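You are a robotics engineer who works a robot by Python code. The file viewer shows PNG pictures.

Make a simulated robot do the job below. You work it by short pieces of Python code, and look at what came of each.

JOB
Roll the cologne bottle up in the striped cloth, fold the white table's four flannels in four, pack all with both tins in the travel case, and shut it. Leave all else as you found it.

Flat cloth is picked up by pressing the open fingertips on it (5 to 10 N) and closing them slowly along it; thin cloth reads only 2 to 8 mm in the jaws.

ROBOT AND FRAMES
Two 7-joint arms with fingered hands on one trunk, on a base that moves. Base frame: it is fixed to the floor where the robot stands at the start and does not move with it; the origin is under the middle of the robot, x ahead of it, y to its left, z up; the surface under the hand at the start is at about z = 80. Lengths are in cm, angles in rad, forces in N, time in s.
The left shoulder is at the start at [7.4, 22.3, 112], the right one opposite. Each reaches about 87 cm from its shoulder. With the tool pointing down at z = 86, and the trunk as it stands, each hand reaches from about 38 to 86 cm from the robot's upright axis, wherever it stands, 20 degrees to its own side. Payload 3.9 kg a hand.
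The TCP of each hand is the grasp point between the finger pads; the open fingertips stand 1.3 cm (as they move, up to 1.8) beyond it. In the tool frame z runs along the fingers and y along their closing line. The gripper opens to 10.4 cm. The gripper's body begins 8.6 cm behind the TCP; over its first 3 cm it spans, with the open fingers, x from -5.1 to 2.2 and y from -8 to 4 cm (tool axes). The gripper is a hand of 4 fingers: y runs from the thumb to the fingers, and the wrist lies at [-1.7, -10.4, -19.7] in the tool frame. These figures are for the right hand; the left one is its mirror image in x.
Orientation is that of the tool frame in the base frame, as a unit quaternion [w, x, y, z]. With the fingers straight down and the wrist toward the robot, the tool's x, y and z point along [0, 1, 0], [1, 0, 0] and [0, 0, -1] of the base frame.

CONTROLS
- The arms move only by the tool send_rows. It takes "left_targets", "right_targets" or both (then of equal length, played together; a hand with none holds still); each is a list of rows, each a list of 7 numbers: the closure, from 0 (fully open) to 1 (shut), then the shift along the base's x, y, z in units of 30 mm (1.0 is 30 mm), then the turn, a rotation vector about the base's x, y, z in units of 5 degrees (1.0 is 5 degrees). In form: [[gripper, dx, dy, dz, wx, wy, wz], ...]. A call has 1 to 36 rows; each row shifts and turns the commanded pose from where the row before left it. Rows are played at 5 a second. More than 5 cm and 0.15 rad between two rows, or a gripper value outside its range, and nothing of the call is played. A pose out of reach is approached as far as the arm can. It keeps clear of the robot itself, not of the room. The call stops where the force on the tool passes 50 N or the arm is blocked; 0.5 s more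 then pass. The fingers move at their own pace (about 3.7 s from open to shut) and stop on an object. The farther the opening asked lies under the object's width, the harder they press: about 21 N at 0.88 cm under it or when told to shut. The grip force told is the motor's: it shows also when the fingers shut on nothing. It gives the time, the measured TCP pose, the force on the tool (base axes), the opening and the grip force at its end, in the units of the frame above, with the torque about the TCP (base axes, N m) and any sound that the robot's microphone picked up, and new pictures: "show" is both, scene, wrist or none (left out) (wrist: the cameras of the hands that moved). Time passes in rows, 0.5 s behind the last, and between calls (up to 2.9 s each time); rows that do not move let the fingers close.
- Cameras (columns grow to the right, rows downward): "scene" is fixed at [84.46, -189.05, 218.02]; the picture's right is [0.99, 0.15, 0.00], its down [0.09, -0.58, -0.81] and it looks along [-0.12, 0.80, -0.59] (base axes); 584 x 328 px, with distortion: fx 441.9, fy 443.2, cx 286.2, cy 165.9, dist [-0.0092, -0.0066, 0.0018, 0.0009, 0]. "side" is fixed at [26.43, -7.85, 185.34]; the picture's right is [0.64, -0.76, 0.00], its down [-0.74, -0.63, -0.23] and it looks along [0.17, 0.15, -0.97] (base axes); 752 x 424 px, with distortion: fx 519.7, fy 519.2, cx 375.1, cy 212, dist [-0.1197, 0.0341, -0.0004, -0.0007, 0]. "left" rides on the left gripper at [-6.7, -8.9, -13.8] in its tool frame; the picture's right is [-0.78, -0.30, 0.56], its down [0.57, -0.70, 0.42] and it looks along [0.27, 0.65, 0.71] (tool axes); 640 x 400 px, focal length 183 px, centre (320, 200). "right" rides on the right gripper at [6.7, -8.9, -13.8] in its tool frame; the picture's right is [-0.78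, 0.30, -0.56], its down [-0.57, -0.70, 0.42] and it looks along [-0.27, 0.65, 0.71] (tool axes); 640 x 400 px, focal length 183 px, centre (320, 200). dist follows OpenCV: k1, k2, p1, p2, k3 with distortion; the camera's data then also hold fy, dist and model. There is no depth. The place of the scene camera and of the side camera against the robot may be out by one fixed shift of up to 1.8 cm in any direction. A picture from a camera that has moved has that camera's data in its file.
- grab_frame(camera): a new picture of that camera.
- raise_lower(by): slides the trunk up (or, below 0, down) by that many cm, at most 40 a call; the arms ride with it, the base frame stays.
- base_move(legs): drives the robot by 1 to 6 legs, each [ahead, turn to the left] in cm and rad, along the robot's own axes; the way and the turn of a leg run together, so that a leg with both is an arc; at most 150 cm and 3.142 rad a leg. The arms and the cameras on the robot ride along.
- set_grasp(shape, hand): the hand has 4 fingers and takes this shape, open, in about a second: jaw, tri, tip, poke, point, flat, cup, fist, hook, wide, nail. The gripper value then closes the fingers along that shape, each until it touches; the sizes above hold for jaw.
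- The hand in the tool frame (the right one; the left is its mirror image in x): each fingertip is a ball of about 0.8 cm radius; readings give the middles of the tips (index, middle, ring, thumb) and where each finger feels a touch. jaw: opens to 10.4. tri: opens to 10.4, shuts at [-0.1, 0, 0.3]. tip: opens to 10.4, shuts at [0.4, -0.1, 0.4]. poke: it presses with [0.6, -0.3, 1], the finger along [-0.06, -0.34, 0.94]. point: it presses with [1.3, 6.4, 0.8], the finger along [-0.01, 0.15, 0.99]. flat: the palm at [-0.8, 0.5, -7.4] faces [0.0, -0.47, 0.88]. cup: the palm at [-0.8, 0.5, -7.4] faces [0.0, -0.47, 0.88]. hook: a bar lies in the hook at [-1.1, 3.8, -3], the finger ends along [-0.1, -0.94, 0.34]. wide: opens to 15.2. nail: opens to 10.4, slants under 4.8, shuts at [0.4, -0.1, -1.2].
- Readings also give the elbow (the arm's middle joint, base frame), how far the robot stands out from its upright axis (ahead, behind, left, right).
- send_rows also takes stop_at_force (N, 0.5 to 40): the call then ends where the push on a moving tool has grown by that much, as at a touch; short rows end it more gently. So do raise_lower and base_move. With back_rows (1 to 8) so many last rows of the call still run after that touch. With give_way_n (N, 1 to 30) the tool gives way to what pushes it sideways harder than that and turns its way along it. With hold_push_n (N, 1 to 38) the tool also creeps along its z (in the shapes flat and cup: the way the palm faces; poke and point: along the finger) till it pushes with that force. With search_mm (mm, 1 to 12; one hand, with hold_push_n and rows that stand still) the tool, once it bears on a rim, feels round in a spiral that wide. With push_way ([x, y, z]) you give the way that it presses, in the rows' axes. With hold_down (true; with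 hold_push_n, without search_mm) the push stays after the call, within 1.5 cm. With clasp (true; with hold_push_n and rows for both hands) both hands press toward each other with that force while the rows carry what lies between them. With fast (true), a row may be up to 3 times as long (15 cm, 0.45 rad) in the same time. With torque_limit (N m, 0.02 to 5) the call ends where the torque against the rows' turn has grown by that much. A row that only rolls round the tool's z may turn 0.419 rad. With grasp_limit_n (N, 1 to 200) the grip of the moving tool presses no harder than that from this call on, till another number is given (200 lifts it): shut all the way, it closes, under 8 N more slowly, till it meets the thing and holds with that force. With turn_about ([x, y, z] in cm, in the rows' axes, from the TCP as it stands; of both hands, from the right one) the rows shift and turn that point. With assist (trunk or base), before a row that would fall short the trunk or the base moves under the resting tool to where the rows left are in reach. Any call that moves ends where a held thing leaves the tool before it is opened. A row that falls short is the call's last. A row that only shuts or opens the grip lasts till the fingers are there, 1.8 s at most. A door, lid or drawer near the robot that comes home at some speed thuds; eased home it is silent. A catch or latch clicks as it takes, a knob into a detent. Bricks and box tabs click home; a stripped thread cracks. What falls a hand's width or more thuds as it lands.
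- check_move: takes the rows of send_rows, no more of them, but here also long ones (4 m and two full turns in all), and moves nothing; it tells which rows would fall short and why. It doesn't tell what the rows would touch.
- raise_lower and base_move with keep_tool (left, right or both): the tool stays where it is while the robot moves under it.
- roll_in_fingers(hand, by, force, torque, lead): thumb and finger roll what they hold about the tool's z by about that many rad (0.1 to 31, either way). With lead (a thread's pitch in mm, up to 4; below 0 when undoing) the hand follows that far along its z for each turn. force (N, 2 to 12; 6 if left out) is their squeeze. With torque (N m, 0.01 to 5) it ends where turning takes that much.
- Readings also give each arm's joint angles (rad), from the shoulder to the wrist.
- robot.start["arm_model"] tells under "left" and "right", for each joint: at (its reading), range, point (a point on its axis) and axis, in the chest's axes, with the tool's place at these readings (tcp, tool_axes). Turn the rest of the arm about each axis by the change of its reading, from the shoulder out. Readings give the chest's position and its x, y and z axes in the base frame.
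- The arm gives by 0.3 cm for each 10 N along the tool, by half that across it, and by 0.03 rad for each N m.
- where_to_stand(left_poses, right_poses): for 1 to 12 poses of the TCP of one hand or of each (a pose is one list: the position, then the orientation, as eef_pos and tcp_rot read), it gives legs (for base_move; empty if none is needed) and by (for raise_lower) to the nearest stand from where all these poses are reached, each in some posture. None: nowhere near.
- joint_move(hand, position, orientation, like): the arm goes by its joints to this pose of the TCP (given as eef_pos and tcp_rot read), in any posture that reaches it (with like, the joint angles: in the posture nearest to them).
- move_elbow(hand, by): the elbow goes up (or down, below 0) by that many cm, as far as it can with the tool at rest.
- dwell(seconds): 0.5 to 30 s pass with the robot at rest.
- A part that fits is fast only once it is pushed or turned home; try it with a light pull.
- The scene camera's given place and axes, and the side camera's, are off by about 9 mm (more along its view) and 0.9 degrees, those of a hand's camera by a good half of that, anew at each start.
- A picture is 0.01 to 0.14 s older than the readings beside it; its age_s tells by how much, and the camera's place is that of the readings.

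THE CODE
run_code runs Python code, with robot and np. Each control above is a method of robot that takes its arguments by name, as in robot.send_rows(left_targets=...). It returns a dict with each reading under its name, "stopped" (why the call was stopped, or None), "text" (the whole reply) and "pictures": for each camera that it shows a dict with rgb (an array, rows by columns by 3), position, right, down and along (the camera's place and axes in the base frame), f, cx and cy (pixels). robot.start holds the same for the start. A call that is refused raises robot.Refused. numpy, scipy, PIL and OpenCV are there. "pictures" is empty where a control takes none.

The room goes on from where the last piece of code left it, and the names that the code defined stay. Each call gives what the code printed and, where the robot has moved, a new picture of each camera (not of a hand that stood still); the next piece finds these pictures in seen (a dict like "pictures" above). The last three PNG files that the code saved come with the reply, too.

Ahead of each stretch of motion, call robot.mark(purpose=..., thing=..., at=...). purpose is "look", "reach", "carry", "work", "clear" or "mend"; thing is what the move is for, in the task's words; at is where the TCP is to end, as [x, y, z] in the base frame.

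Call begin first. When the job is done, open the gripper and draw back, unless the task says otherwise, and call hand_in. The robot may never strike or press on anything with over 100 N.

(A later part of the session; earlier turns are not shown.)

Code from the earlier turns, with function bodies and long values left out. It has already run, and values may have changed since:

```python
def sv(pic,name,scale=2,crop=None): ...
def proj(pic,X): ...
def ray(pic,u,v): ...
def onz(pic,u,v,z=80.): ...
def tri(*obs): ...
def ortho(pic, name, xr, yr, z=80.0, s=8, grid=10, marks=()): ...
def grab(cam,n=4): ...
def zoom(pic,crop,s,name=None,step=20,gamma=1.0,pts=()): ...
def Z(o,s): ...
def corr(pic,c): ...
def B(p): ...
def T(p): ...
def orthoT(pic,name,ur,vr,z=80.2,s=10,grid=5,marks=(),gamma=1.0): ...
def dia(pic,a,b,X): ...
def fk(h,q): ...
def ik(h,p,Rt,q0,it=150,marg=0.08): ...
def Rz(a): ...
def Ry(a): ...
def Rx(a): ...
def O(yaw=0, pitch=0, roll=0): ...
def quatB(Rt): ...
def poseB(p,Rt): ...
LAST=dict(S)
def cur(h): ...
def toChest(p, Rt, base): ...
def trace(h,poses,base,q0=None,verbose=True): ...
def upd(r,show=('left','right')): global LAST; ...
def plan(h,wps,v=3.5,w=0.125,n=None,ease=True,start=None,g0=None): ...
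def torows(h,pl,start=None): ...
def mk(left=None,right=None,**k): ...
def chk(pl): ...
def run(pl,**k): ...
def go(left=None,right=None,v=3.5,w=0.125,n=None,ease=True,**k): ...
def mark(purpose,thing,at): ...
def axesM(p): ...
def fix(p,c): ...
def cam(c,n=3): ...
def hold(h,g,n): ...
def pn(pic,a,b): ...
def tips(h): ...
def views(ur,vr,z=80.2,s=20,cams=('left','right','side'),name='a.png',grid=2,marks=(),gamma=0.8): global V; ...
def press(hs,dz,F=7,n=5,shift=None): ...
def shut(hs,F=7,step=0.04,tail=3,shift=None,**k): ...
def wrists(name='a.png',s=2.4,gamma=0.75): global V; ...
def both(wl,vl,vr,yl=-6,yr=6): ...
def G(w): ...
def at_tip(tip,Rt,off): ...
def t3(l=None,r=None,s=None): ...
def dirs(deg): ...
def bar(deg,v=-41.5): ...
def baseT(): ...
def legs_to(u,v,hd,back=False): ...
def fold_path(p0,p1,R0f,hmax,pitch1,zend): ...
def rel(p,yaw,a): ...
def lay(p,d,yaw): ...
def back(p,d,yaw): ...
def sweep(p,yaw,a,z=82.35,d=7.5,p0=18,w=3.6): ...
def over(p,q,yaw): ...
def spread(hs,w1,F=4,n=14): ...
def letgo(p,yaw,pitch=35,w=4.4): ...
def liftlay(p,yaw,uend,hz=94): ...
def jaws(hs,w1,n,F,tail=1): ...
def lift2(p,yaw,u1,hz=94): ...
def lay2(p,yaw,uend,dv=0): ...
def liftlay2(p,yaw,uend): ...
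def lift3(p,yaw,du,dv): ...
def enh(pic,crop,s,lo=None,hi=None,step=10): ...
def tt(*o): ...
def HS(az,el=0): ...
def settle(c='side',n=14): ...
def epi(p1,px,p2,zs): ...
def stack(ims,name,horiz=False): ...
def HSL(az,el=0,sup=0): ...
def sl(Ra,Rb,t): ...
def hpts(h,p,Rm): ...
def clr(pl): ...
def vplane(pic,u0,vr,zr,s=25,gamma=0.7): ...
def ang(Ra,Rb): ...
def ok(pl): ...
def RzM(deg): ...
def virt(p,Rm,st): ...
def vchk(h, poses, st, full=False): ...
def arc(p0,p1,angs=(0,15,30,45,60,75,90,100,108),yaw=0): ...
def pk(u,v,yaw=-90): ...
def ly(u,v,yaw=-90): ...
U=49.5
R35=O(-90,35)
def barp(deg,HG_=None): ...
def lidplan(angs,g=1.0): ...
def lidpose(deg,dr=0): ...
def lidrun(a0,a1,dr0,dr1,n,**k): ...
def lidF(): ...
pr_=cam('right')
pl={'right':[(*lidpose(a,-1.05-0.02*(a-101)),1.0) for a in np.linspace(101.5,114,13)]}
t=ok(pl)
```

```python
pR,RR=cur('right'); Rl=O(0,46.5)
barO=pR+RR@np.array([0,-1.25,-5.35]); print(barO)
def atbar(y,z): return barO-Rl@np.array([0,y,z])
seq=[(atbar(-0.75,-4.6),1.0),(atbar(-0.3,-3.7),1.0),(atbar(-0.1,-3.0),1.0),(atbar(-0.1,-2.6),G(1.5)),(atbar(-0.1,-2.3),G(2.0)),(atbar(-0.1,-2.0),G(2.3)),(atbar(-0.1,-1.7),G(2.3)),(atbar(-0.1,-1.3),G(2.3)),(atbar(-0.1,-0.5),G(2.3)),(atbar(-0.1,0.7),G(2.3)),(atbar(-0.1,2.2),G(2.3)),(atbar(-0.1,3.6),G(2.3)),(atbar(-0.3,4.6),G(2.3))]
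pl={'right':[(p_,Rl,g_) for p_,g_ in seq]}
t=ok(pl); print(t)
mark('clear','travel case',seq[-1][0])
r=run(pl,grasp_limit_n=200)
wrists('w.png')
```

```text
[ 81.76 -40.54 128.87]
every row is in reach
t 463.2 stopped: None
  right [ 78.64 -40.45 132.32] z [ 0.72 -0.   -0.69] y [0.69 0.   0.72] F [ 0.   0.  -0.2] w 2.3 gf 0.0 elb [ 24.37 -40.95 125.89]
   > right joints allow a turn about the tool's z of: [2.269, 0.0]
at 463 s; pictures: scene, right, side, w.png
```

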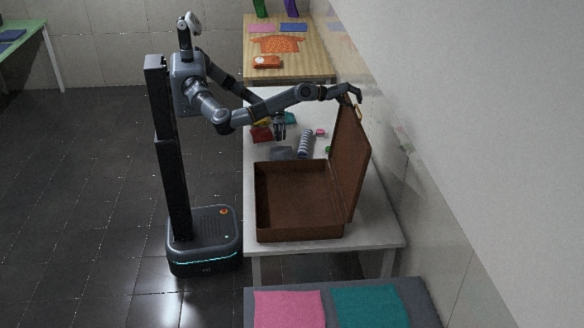

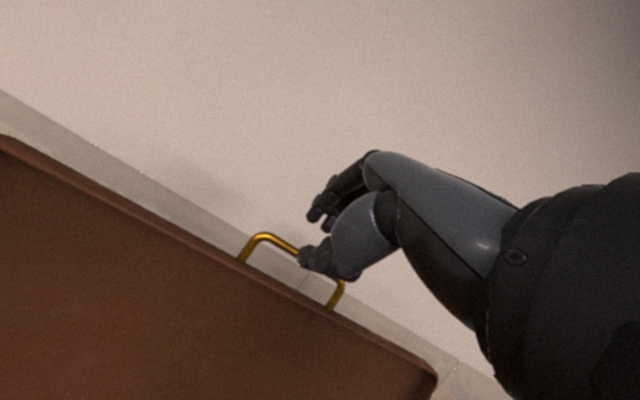

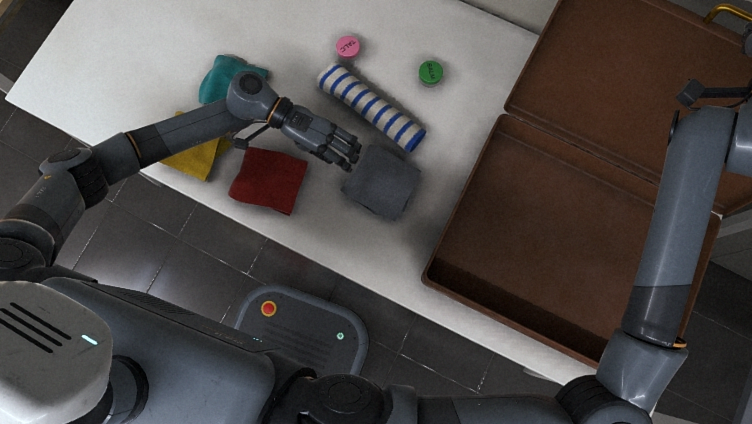

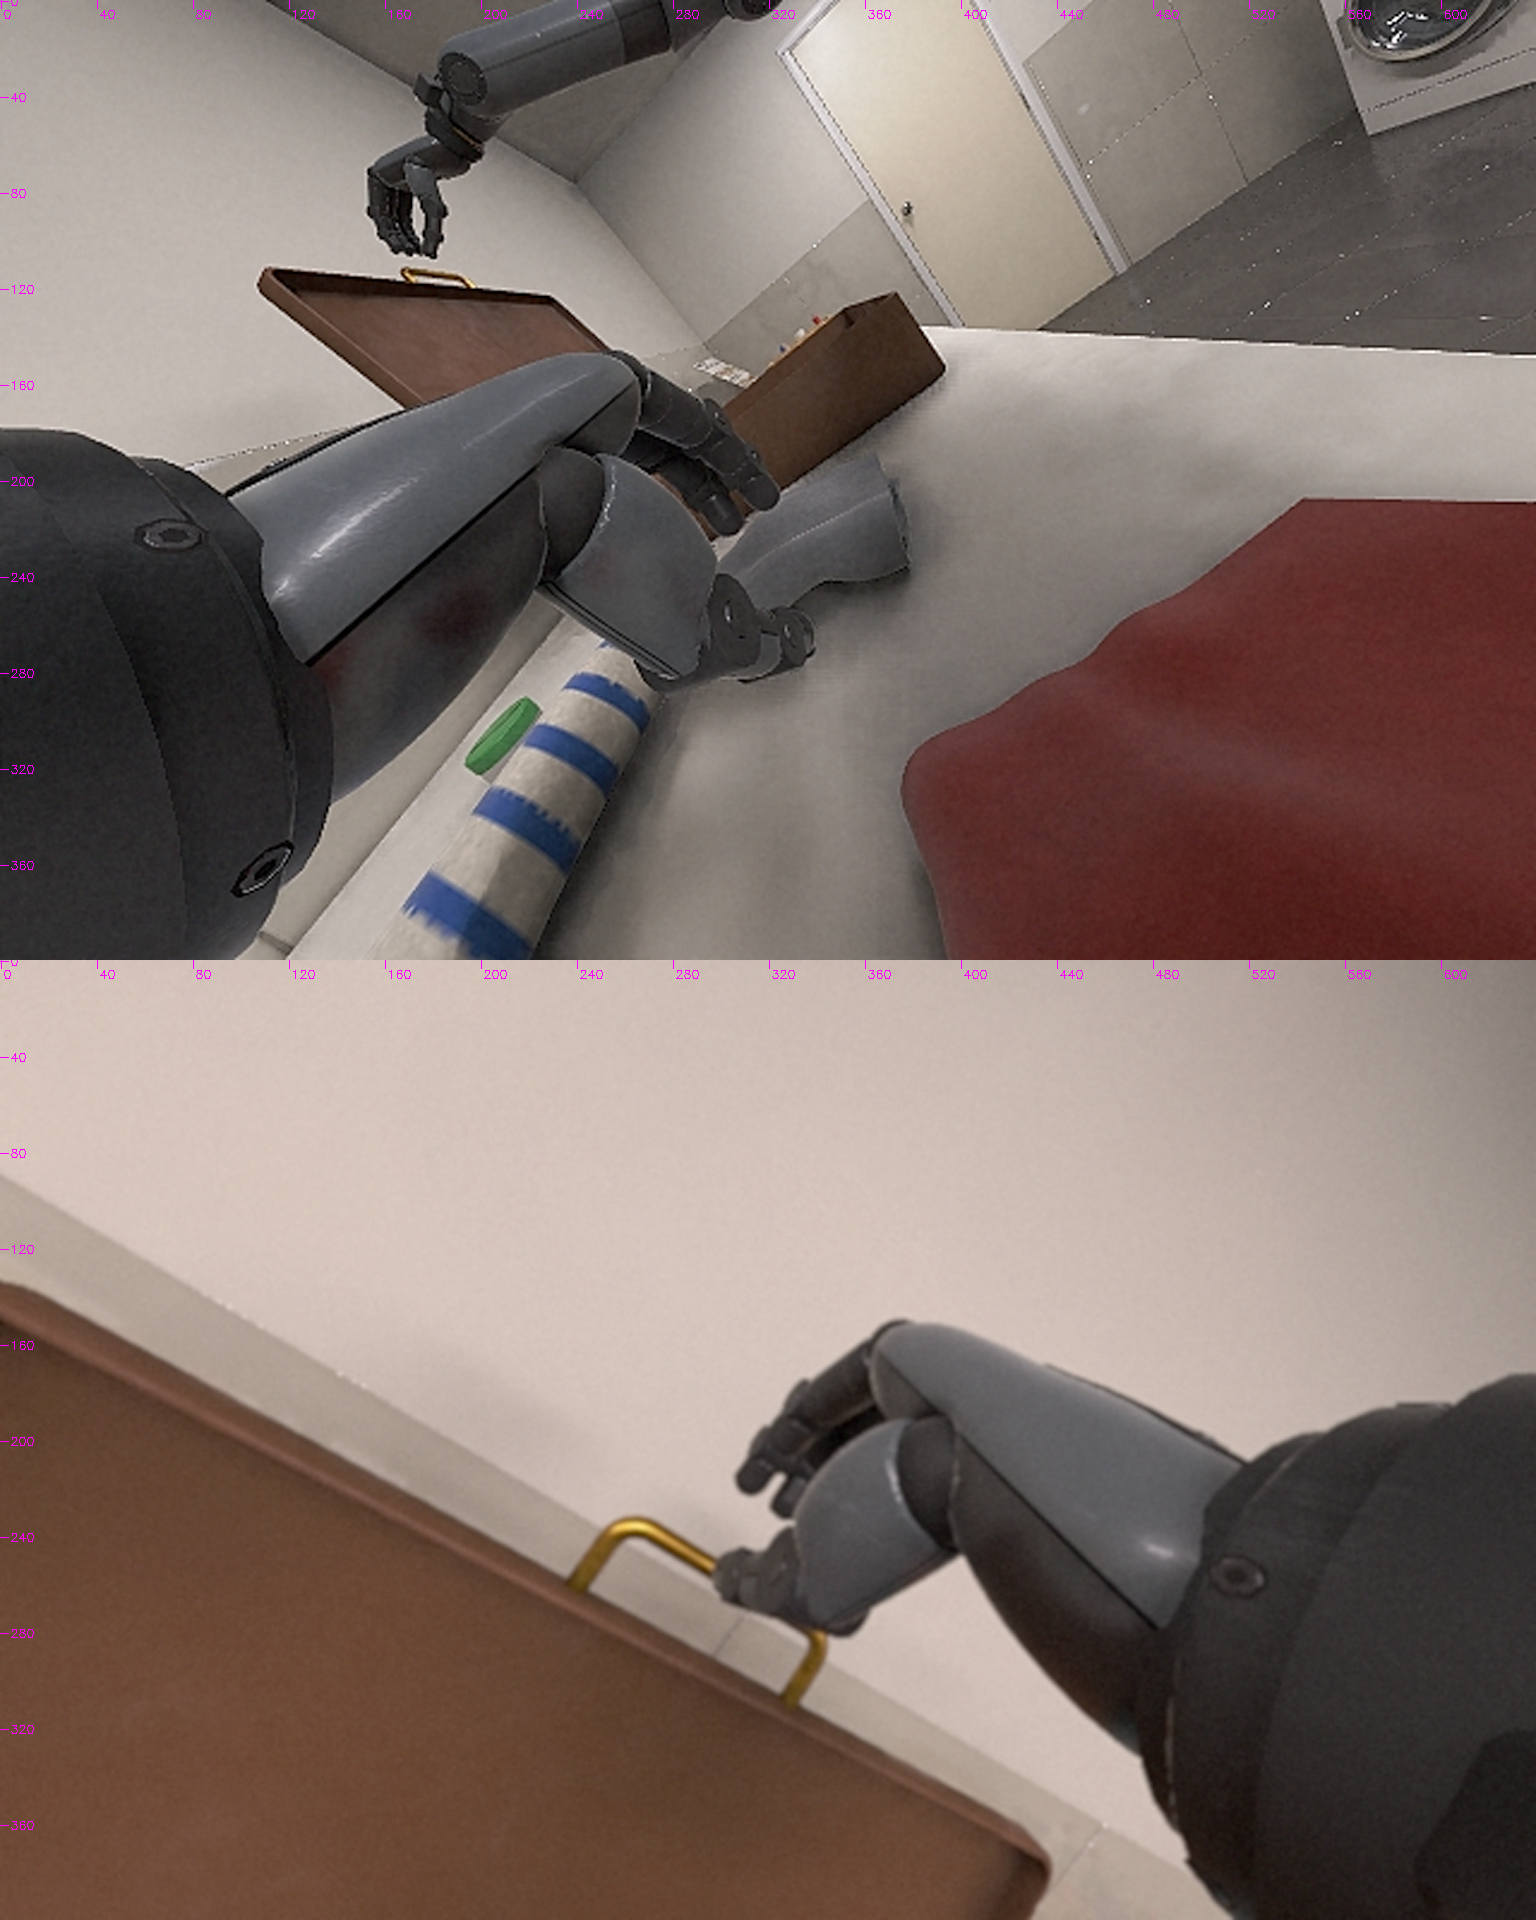

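```python
sd=cam('side',5); sc=cam('scene',5); pl_=cam('left',5); pr_=cam('right',3)
orthoT(sd,'a.png',(30,80),(-70,-10),z=88.0,s=16,grid=2)
stack([zoom(pl_,(280,175,400,290),9,gamma=0.6)],'b.png')
print(tt((pr_,258,233),(pl_,168,113)))
for x in [(49.5,6,80),(49.5,6,81),(49.5,6,82),(49.5,6,83),(49.5,3,83),(49.5,3,84)]: print(x,proj(pl_,B(np.array(x,float))))
pre=[((49.5,2,100),O(-90,25))]
b=baseT()
for hd in (-35,-45,-55):
  for cz in (112,126):
    st=(b[0],b[1],hd,cz); s=''
    for nm,ps in [('f2',ly(59,-40)),('n2',ly(44.5,-40))]:
        t=vchk('left',[((55,-20,104),O(-90,25))]+ps,st); s+=' | '+nm+' '+t[:110]
    print(hd,cz,s)
```

```text
(array([ 80.47, -35.88, 129.37]), [0.31, 0.31])
(49.5, 6, 80) [351.2  257.93]
(49.5, 6, 81) [345.92 251.66]
(49.5, 6, 82) [340.53 245.25]
(49.5, 6, 83) [335.02 238.71]
(49.5, 3, 83) [335.26 225.85]
(49.5, 3, 84) [330.34 219.89]
-35 112  | f2 left hand would fall short: row 2, 3 (row 2: the arm is stretched; short by 3.8 cm and 0.0 rad; another postur | n2 every row is in reach
-35 126  | f2 left hand would fall short: row 2, 3, 4 (row 2: the arm is stretched; short by 4.6 cm and 0.0 rad; another pos | n2 every row is in reach
-45 112  | f2 every row is in reach | n2 every row is in reach
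-45 126  | f2 left hand would fall short: row 3 (row 3: joint 3 at its end (1 is at the shoulder); short by 4.1 cm and 0.0 r | n2 every row is in reach
-55 112  | f2 every row is in reach | n2 every row is in reach
-55 126  | f2 every row is in reach | n2 every row is in reach
at 463 s; pictures: scene, side, a.png, b.png
```

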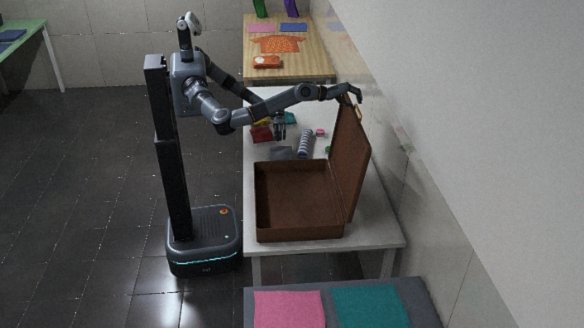

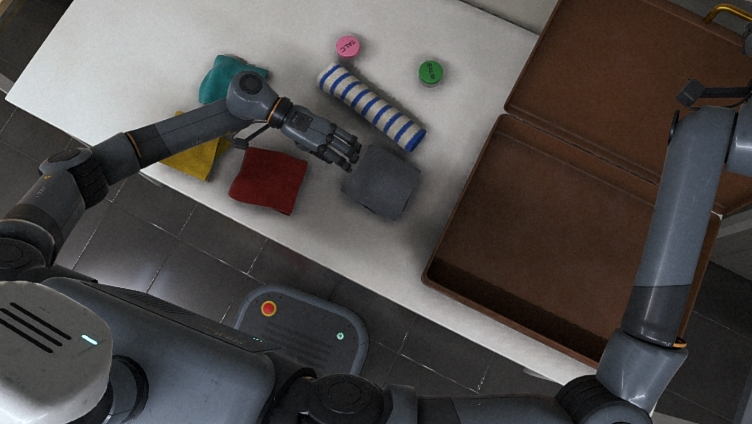

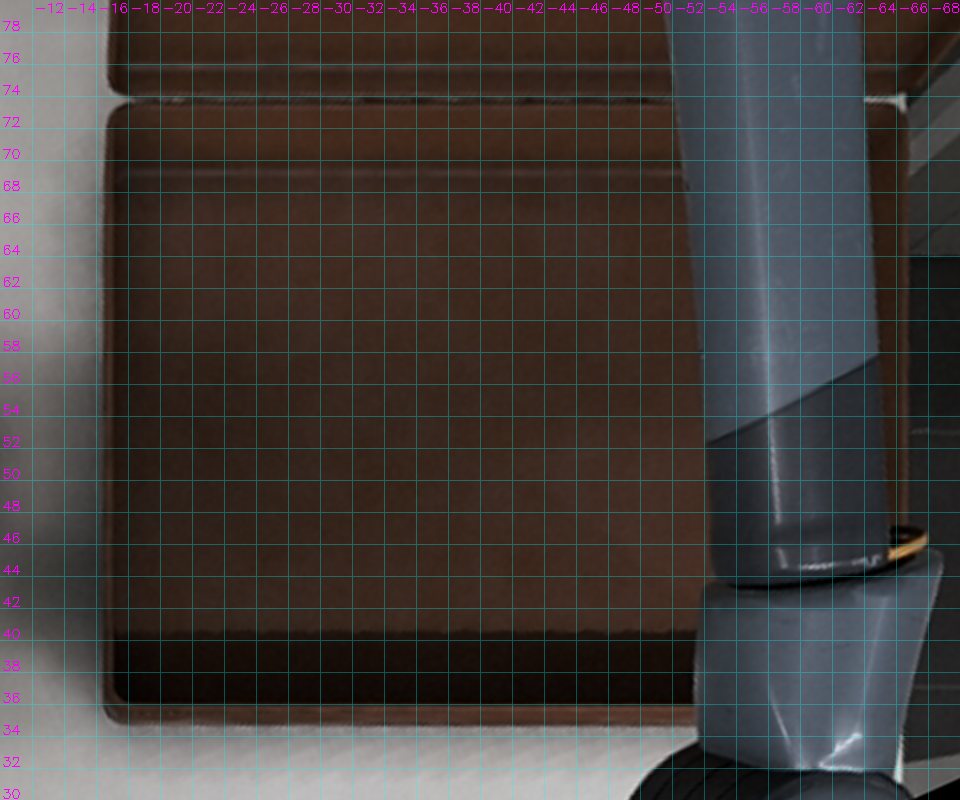

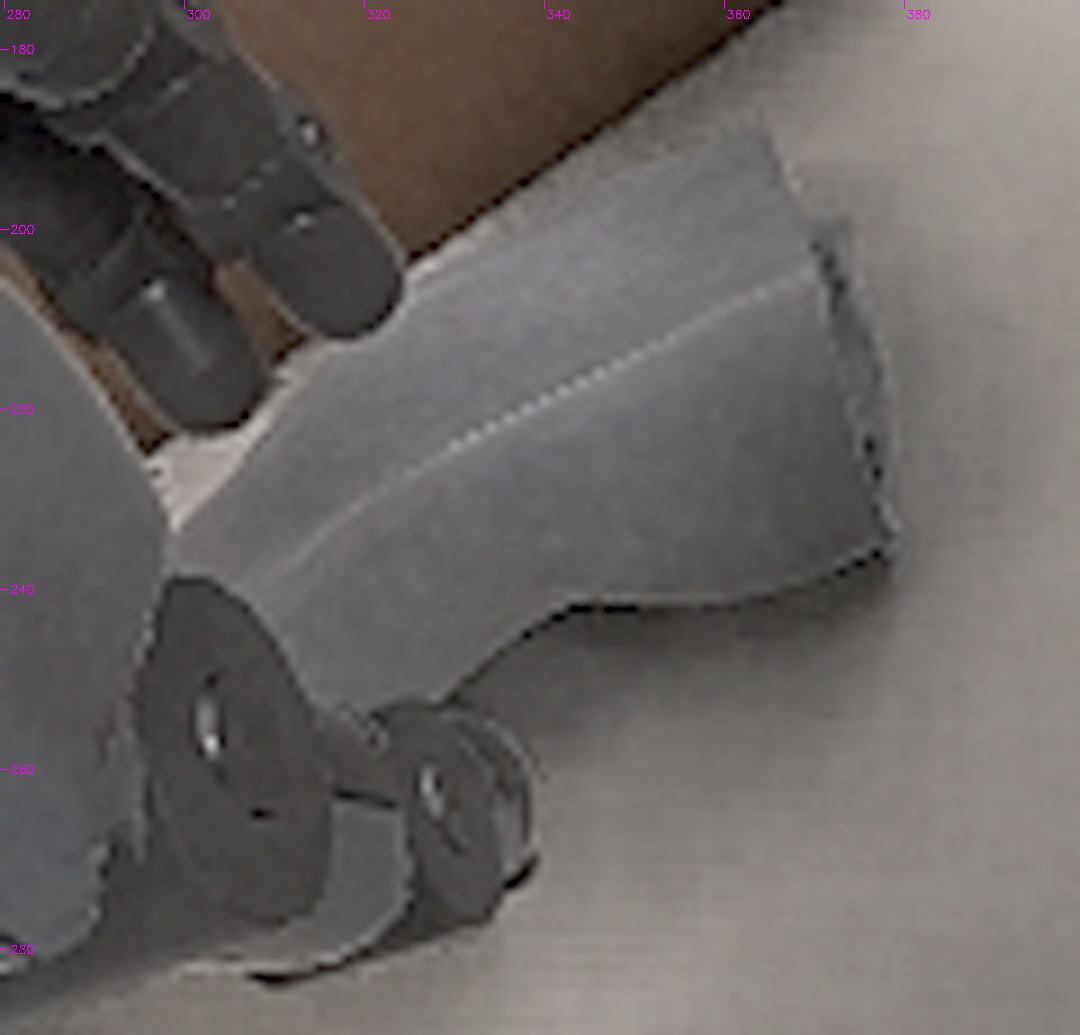

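```python
pR,RR=cur('right')
WL=[((U,6.6,83.1),R35,G(4.4)),((U,2.9,83.0),R35,G(4.4))]
WR=[((70,-40.5,131),O(0,46),G(3)),((55,-42,120),O(-5,42),G(4)),((42,-44,110),O(-15,38),G(4))]
pl=mk(left=WL,right=WR,v=3.5)
t=ok(pl); print(len(pl['left']),t)
if 'every row' in t:
    mark('reach','grey flannel',WL[-1][0])
    r=run(pl)
    views((36,64),(-16,16),z=80.8,s=18,name='a.png',cams=('left','side'))
    zoom(cam('left'),(250,160,410,310),7,name='b.png',gamma=0.6)
```

```text
16 every row is in reach
t 466.9 stopped: None
  left [49.47  2.88 83.07] z [-0.   -0.57 -0.82] y [-0.   -0.82  0.57] F [-0.03  0.32  0.5 ] w 4.26 gf 0.0 elb [ 23.07  38.5  104.9 ]
  right [ 41.91 -44.   110.05] z [ 0.6  -0.16 -0.78] y [ 0.76 -0.2   0.62] F [ 0.27 -0.17 -0.3 ] w 3.87 gf 0.1 elb [-11.16 -30.41 112.2 ]
   > left_touch: [-, -, -, [-0.4, -3.54, 1.26]]
   > left joints allow a turn about the tool's z of: [4.538, -4.014]
   > right joints allow a turn about the tool's z of: [0.698, -0.175]
at 467 s; pictures: scene, right, left, side, a.png, b.png
```

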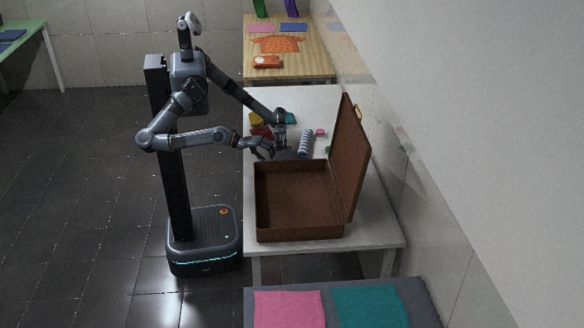

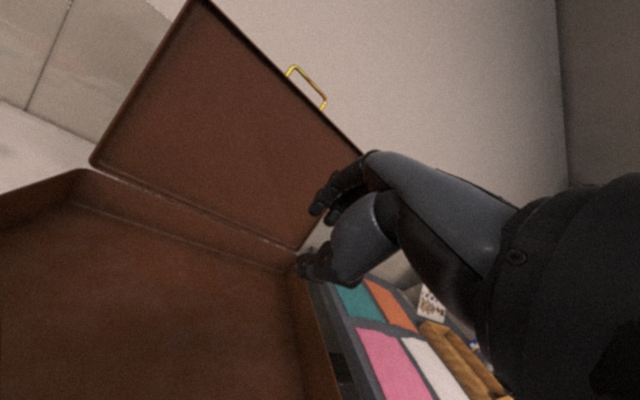

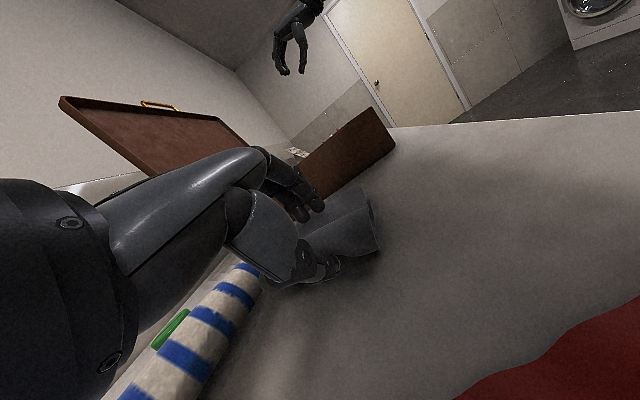

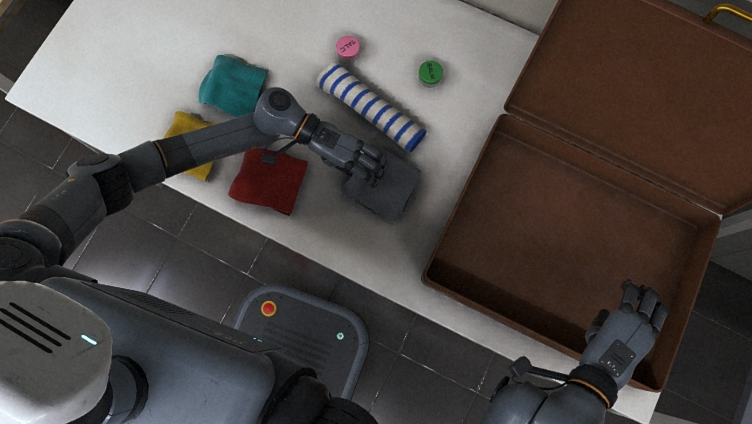

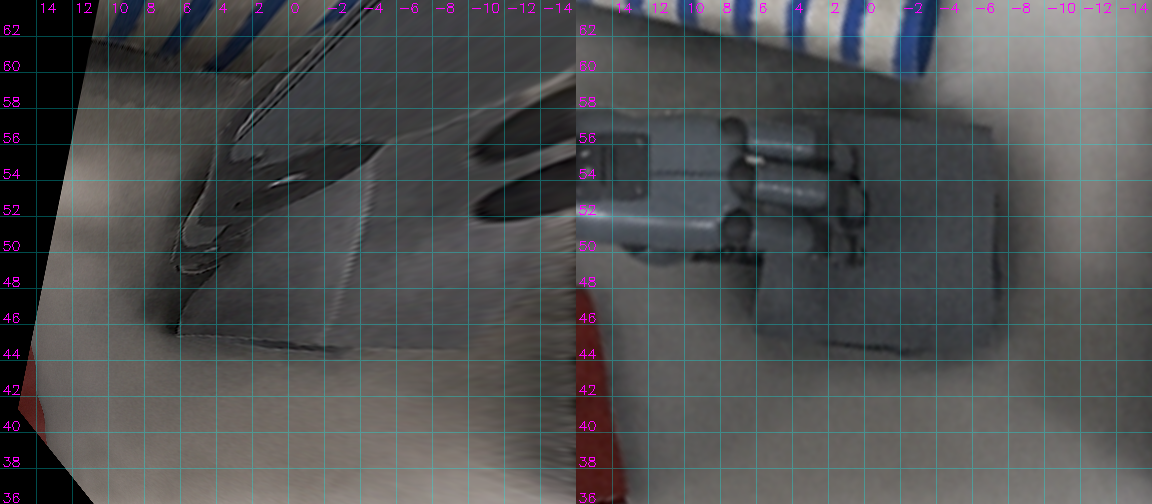

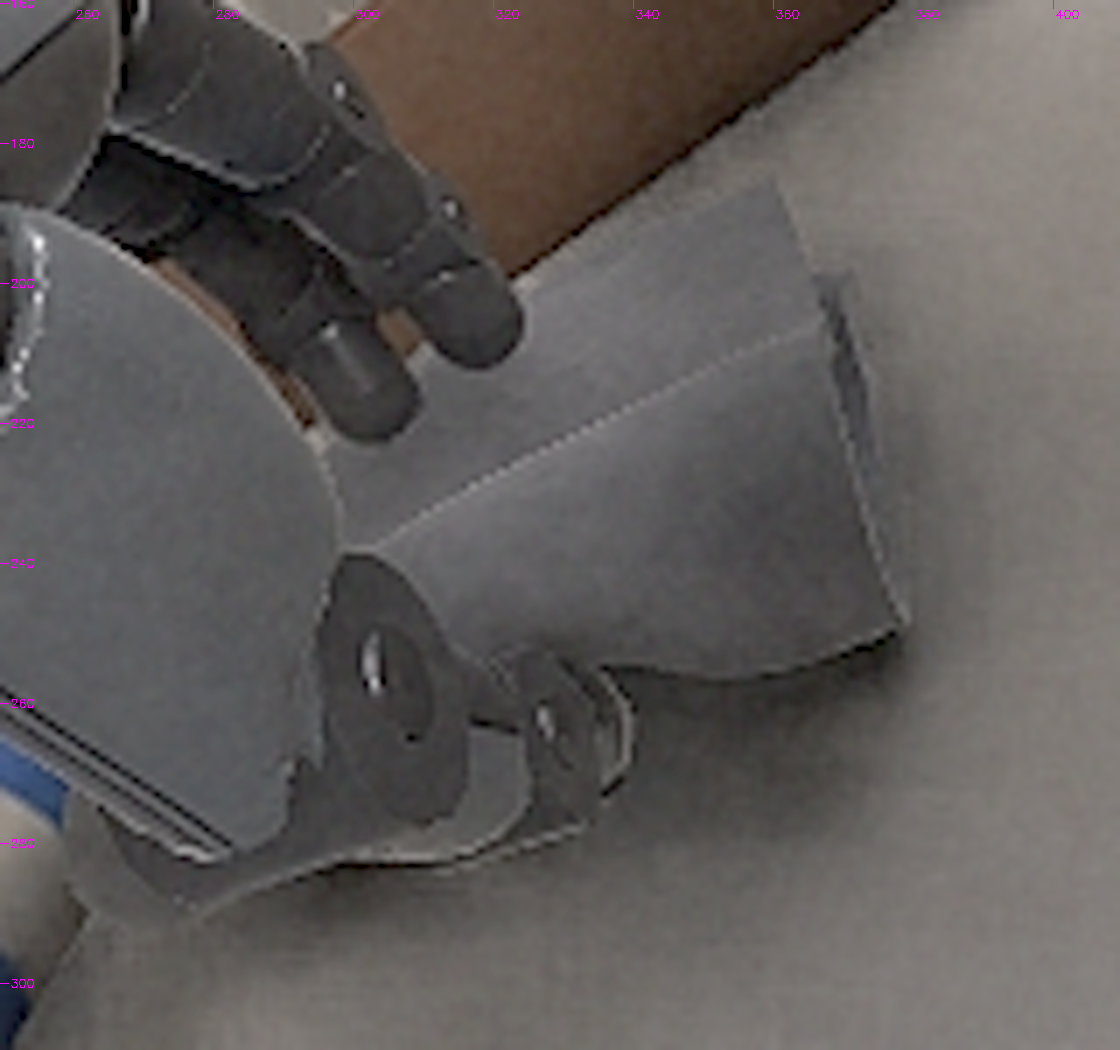

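```python
def spineclose(u,v,z0=83.05,Rm=None):
    Rm=R35 if Rm is None else Rm
    seq=[(v+0.2,z0,G(3.8)),(v+0.1,z0-0.05,G(3.2)),(v,z0-0.15,G(2.6)),(v,z0-0.25,G(2.0)),(v,z0-0.3,G(1.3)),(v,z0-0.3,1.0),(v,z0-0.3,1.0),(v,z0-0.3,1.0)]
    return run({'left':[(np.array([u,v_,z_]),Rm,g_) for v_,z_,g_ in seq]})
mark('reach','grey flannel',(U,2.55,82.75))
r=spineclose(U,2.55)
print(LAST['left_fingertips'])
zoom(cam('left'),(250,160,410,310),7,name='b.png',gamma=0.6)
```

```text
t 469.2 stopped: None
  left [49.47  2.56 82.75] z [ 0.   -0.58 -0.82] y [ 0.01 -0.82  0.58] F [0.  0.  0.3] w 1.09 gf 20.5 elb [ 22.86  38.16 104.61]
   > left_mean force: [-0.22, 0.03, 0.16]
   > right_mean force: [0.3, -0.04, 0.17]
   > left joints allow a turn about the tool's z of: [4.538, -4.014]
[[-0.8, 1.25, 0.25], [1.09, 1.38, 0.29], [2.98, 1.0, 0.06], [0.03, -0.9, 0.2]]
at 469 s; pictures: scene, left, side, b.png
```

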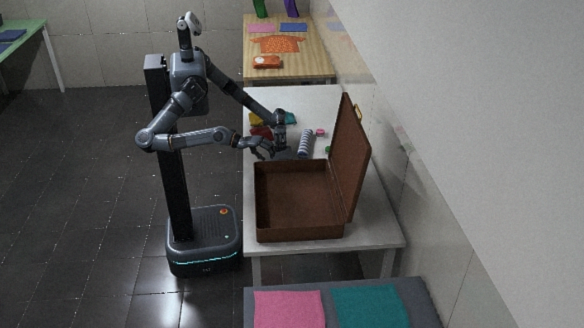

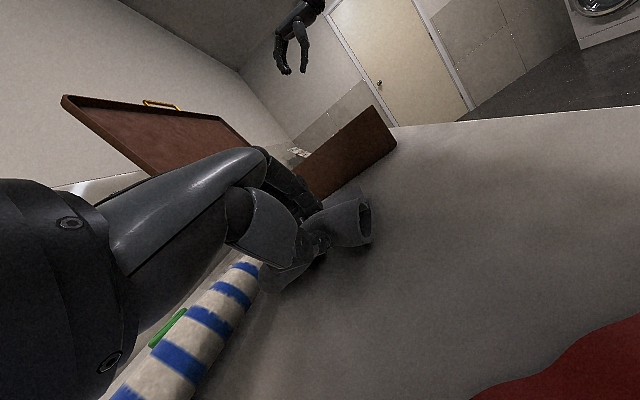

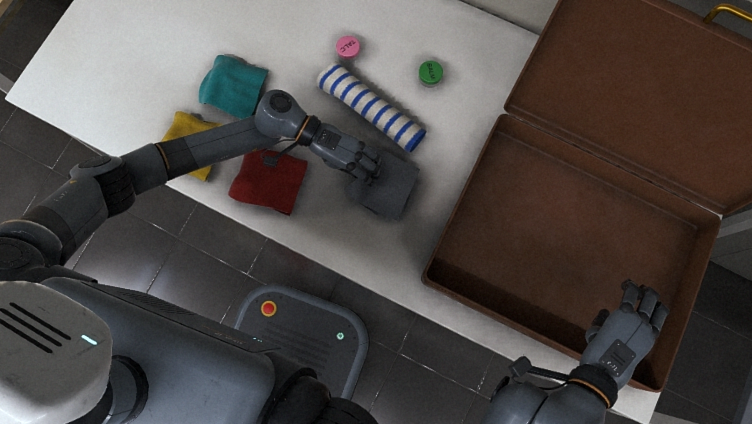

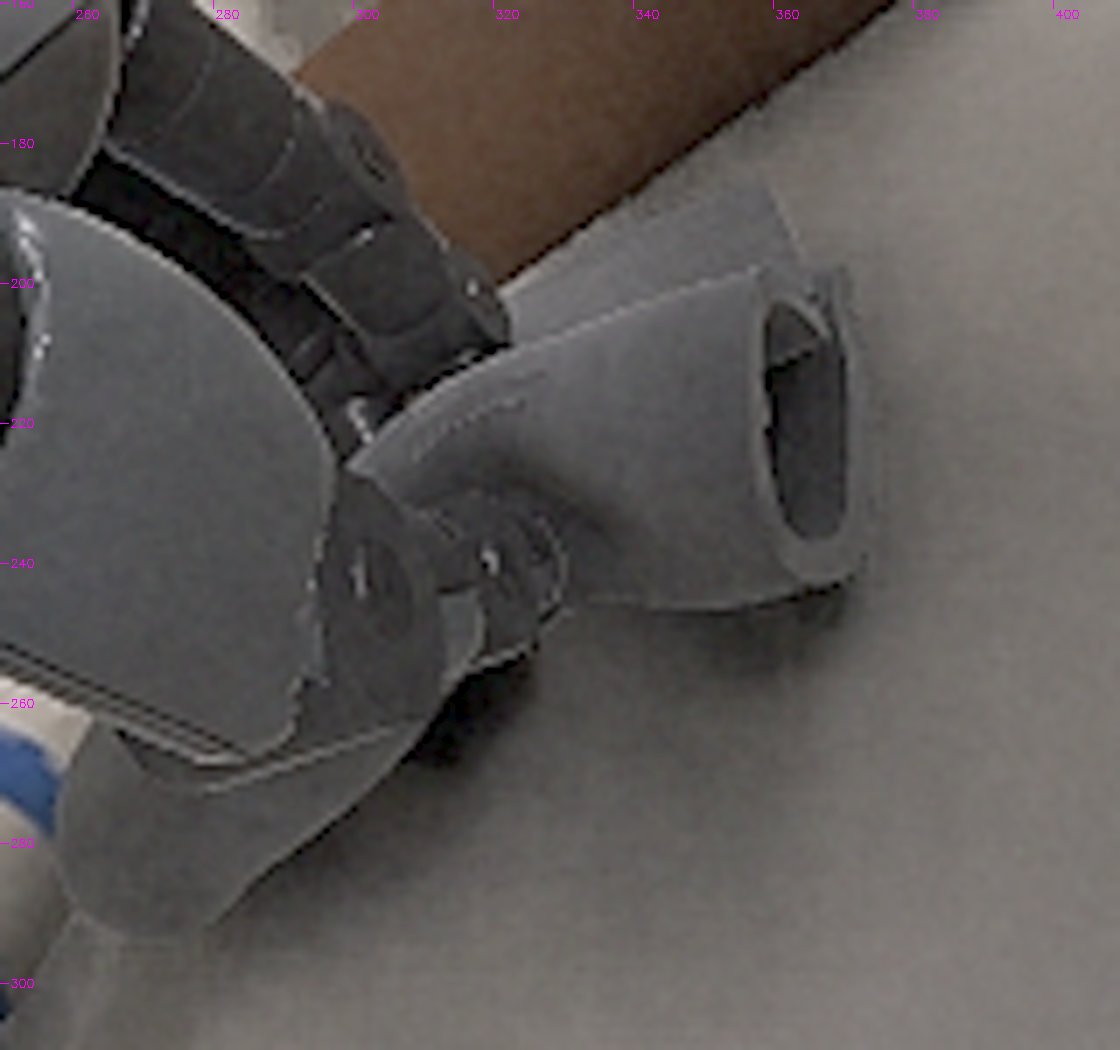

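```python
WL=[((U,0.5,86),O(-90,30),1),((U,-2.5,93),O(-88,24),1),((52,-1,99.5),O(-72,20),1),((55,4,103),O(-50,18),1)]
pl=mk(left=WL,v=2.8)
t=ok(pl); print(len(pl['left']),t)
if 'every row' in t:
    mark('carry','grey flannel',(59,-45,84))
    r=run(pl)
    upd(robot.base_move(legs=[[12,float(np.radians(-58))]]))
    print(baseT())
    wrists('w.png')
```

```text
12 every row is in reach
t 472.2 stopped: None
  left [ 55.03   4.02 102.96] z [ 0.2  -0.23 -0.95] y [ 0.61 -0.73  0.31] F [-0.05  0.22 -0.5 ] w 0.64 gf 21.0 elb [ 31.55  40.9  138.71]
   > left joints allow a turn about the tool's z of: [0.0, -1.396]
t 475.7 stopped: None
  left [ 37.81 -45.74 102.96] z [-0.1  -0.29 -0.95] y [-0.31 -0.9   0.3 ] F [ 0.22  0.05 -0.5 ] w 0.64 gf 21.0 elb [ 56.95  -6.51 138.79]
  right [-10.   -59.7  110.06] z [ 0.17 -0.59 -0.79] y [ 0.22 -0.75  0.62] F [-0.12 -0.07 -0.1 ] w 3.87 gf 0.0 elb [-26.24  -7.42 112.2 ]
(11.228258587395114, 1.6939920585964587, -52.00612283572929, 126.36)
at 476 s; pictures: scene, right, left, side, w.png
```

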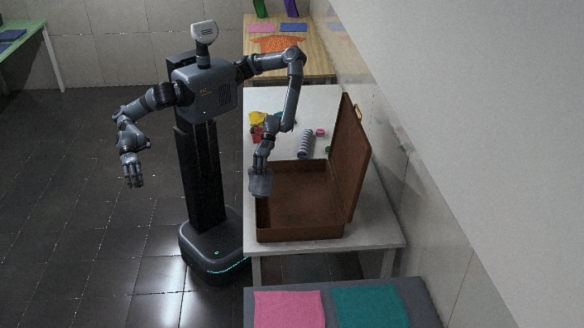

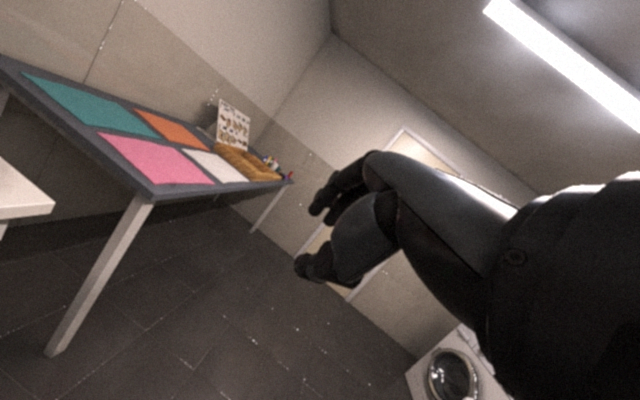

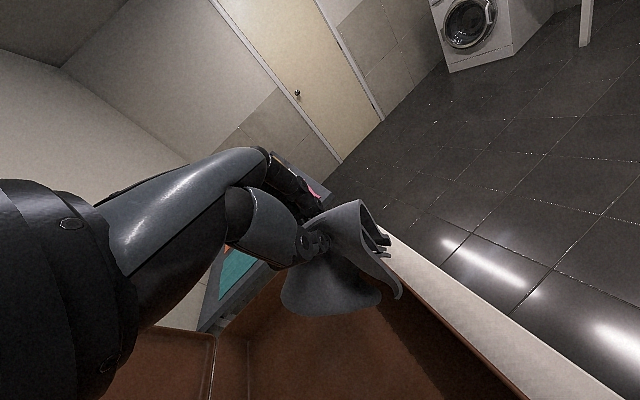

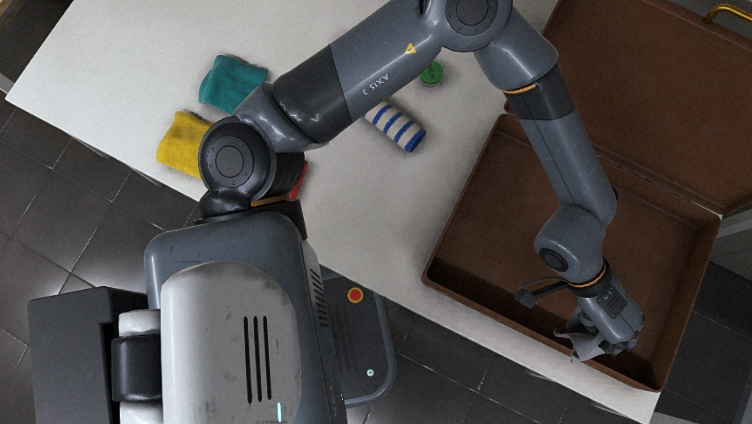

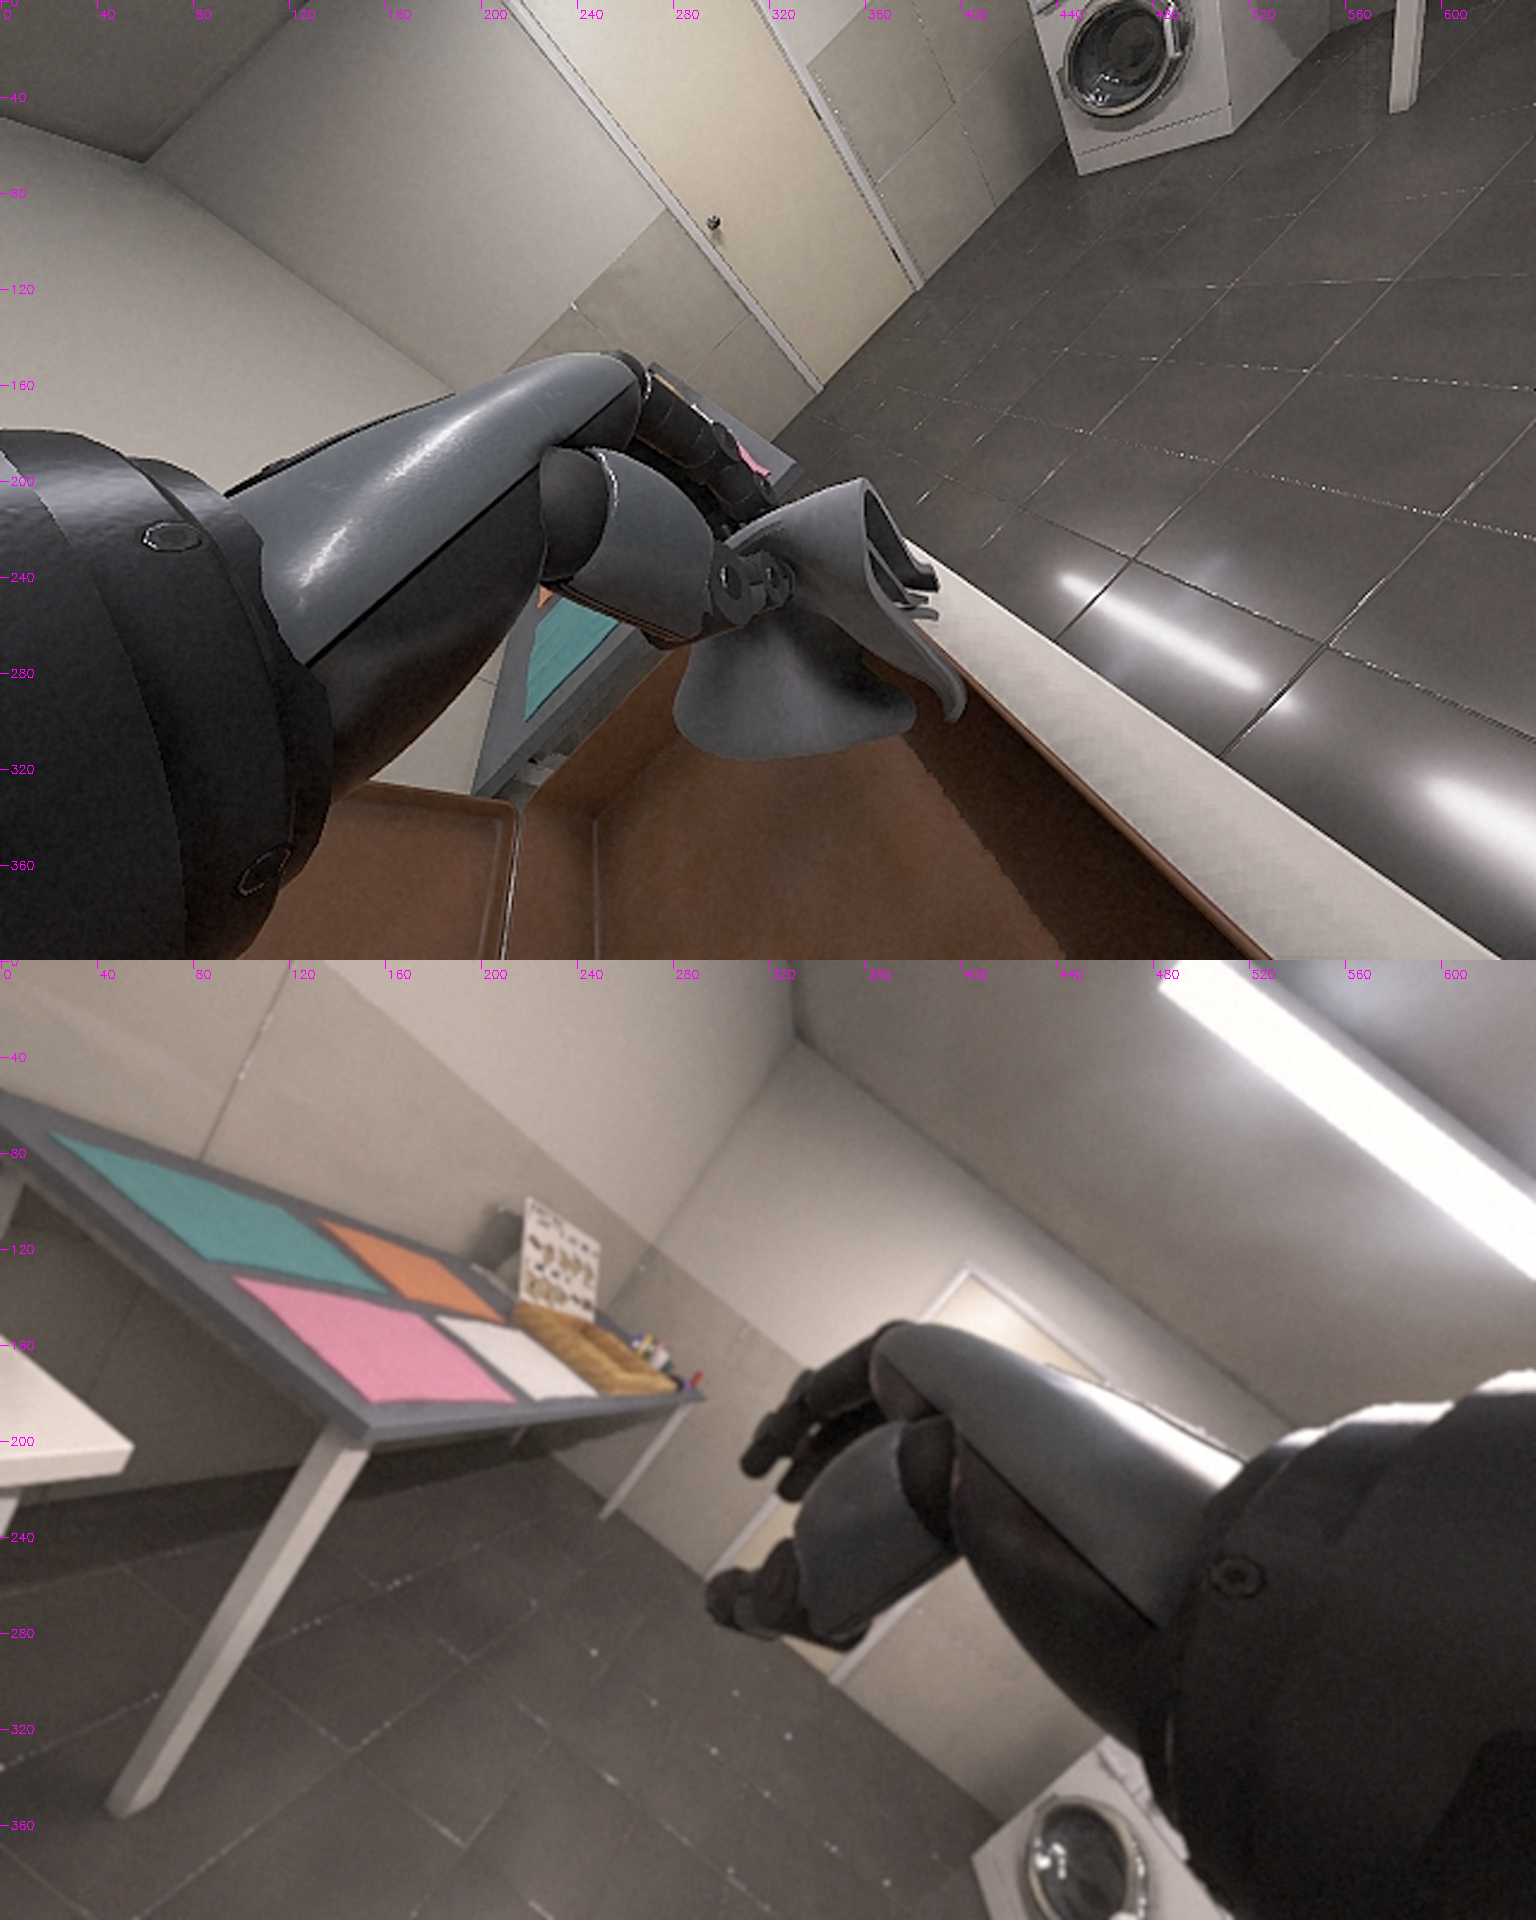

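```python
def laywp(u,ve,pe=32,zf=0.7,L=0):
    return [((u,ve-14,97),O(-90,min(pe,20)),1),((u,ve-14.5,91.7+zf+L),O(-90,min(pe,23)),1),((u,ve-11,89.5+zf+L),O(-90,min(pe,26)),1),((u,ve-7,86.4+zf+L/2),O(-90,min(pe,28)),1),((u,ve-3,83.8+zf),O(-90,min(pe,30)),1),((u,ve,82.9+zf),O(-90,pe),1)]
WL=[((50,-54,103),O(-96,18),1)]+laywp(58,-44.5)
pl=mk(left=WL,v=2.2)
t=ok(pl); print(len(pl['left']),t)
x=trace('left',[(w[0],w[1]) for w in WL],baseT())
zoom(cam('left',5),(270,180,420,330),7,name='b.png',gamma=0.6)
```

```text
26 every row is in reach
left [ 50 -54 103] e0.000 [ 1.6   0.78 -1.85  1.3  -1.05  0.16  2.92] elb [ 58.63  -6.98 131.54] wr [ 53.33 -38.25 118.46]
left [ 58.  -58.5  97. ] e0.001 [ 1.08  0.5  -1.03  0.79 -1.5   0.44  2.63] elb [ 55.28  -8.35 116.75] wr [ 59.65 -41.95 111.9 ]
left [ 58.  -59.   92.4] e0.000 [ 0.96  0.36 -0.86  0.66 -1.42  0.37  2.3 ] elb [ 52.26  -8.88 112.75] wr [ 59.67 -41.7  106.41]
left [ 58.  -55.5  90.2] e0.000 [ 0.8   0.43 -0.81  0.84 -1.43  0.31  2.25] elb [ 53.19  -4.49 109.68] wr [ 59.67 -37.5  103.29]
left [ 58.  -51.5  87.1] e0.000 [ 0.62  0.45 -0.7   0.96 -1.4   0.29  2.07] elb [ 52.18  -0.31 106.25] wr [ 59.67 -33.05  99.55]
left [ 58.  -47.5  84.5] e0.000 [ 0.44  0.42 -0.56  1.05 -1.34  0.31  1.85] elb [ 49.91   3.47 103.2 ] wr [ 59.67 -28.63  96.3 ]
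left [ 58.  -44.5  83.6] e0.000 [ 0.31  0.41 -0.47  1.13 -1.3   0.34  1.71] elb [ 48.07   6.28 101.53] wr [ 59.67 -25.23  94.73]
at 477 s; pictures: scene, side, b.png
```

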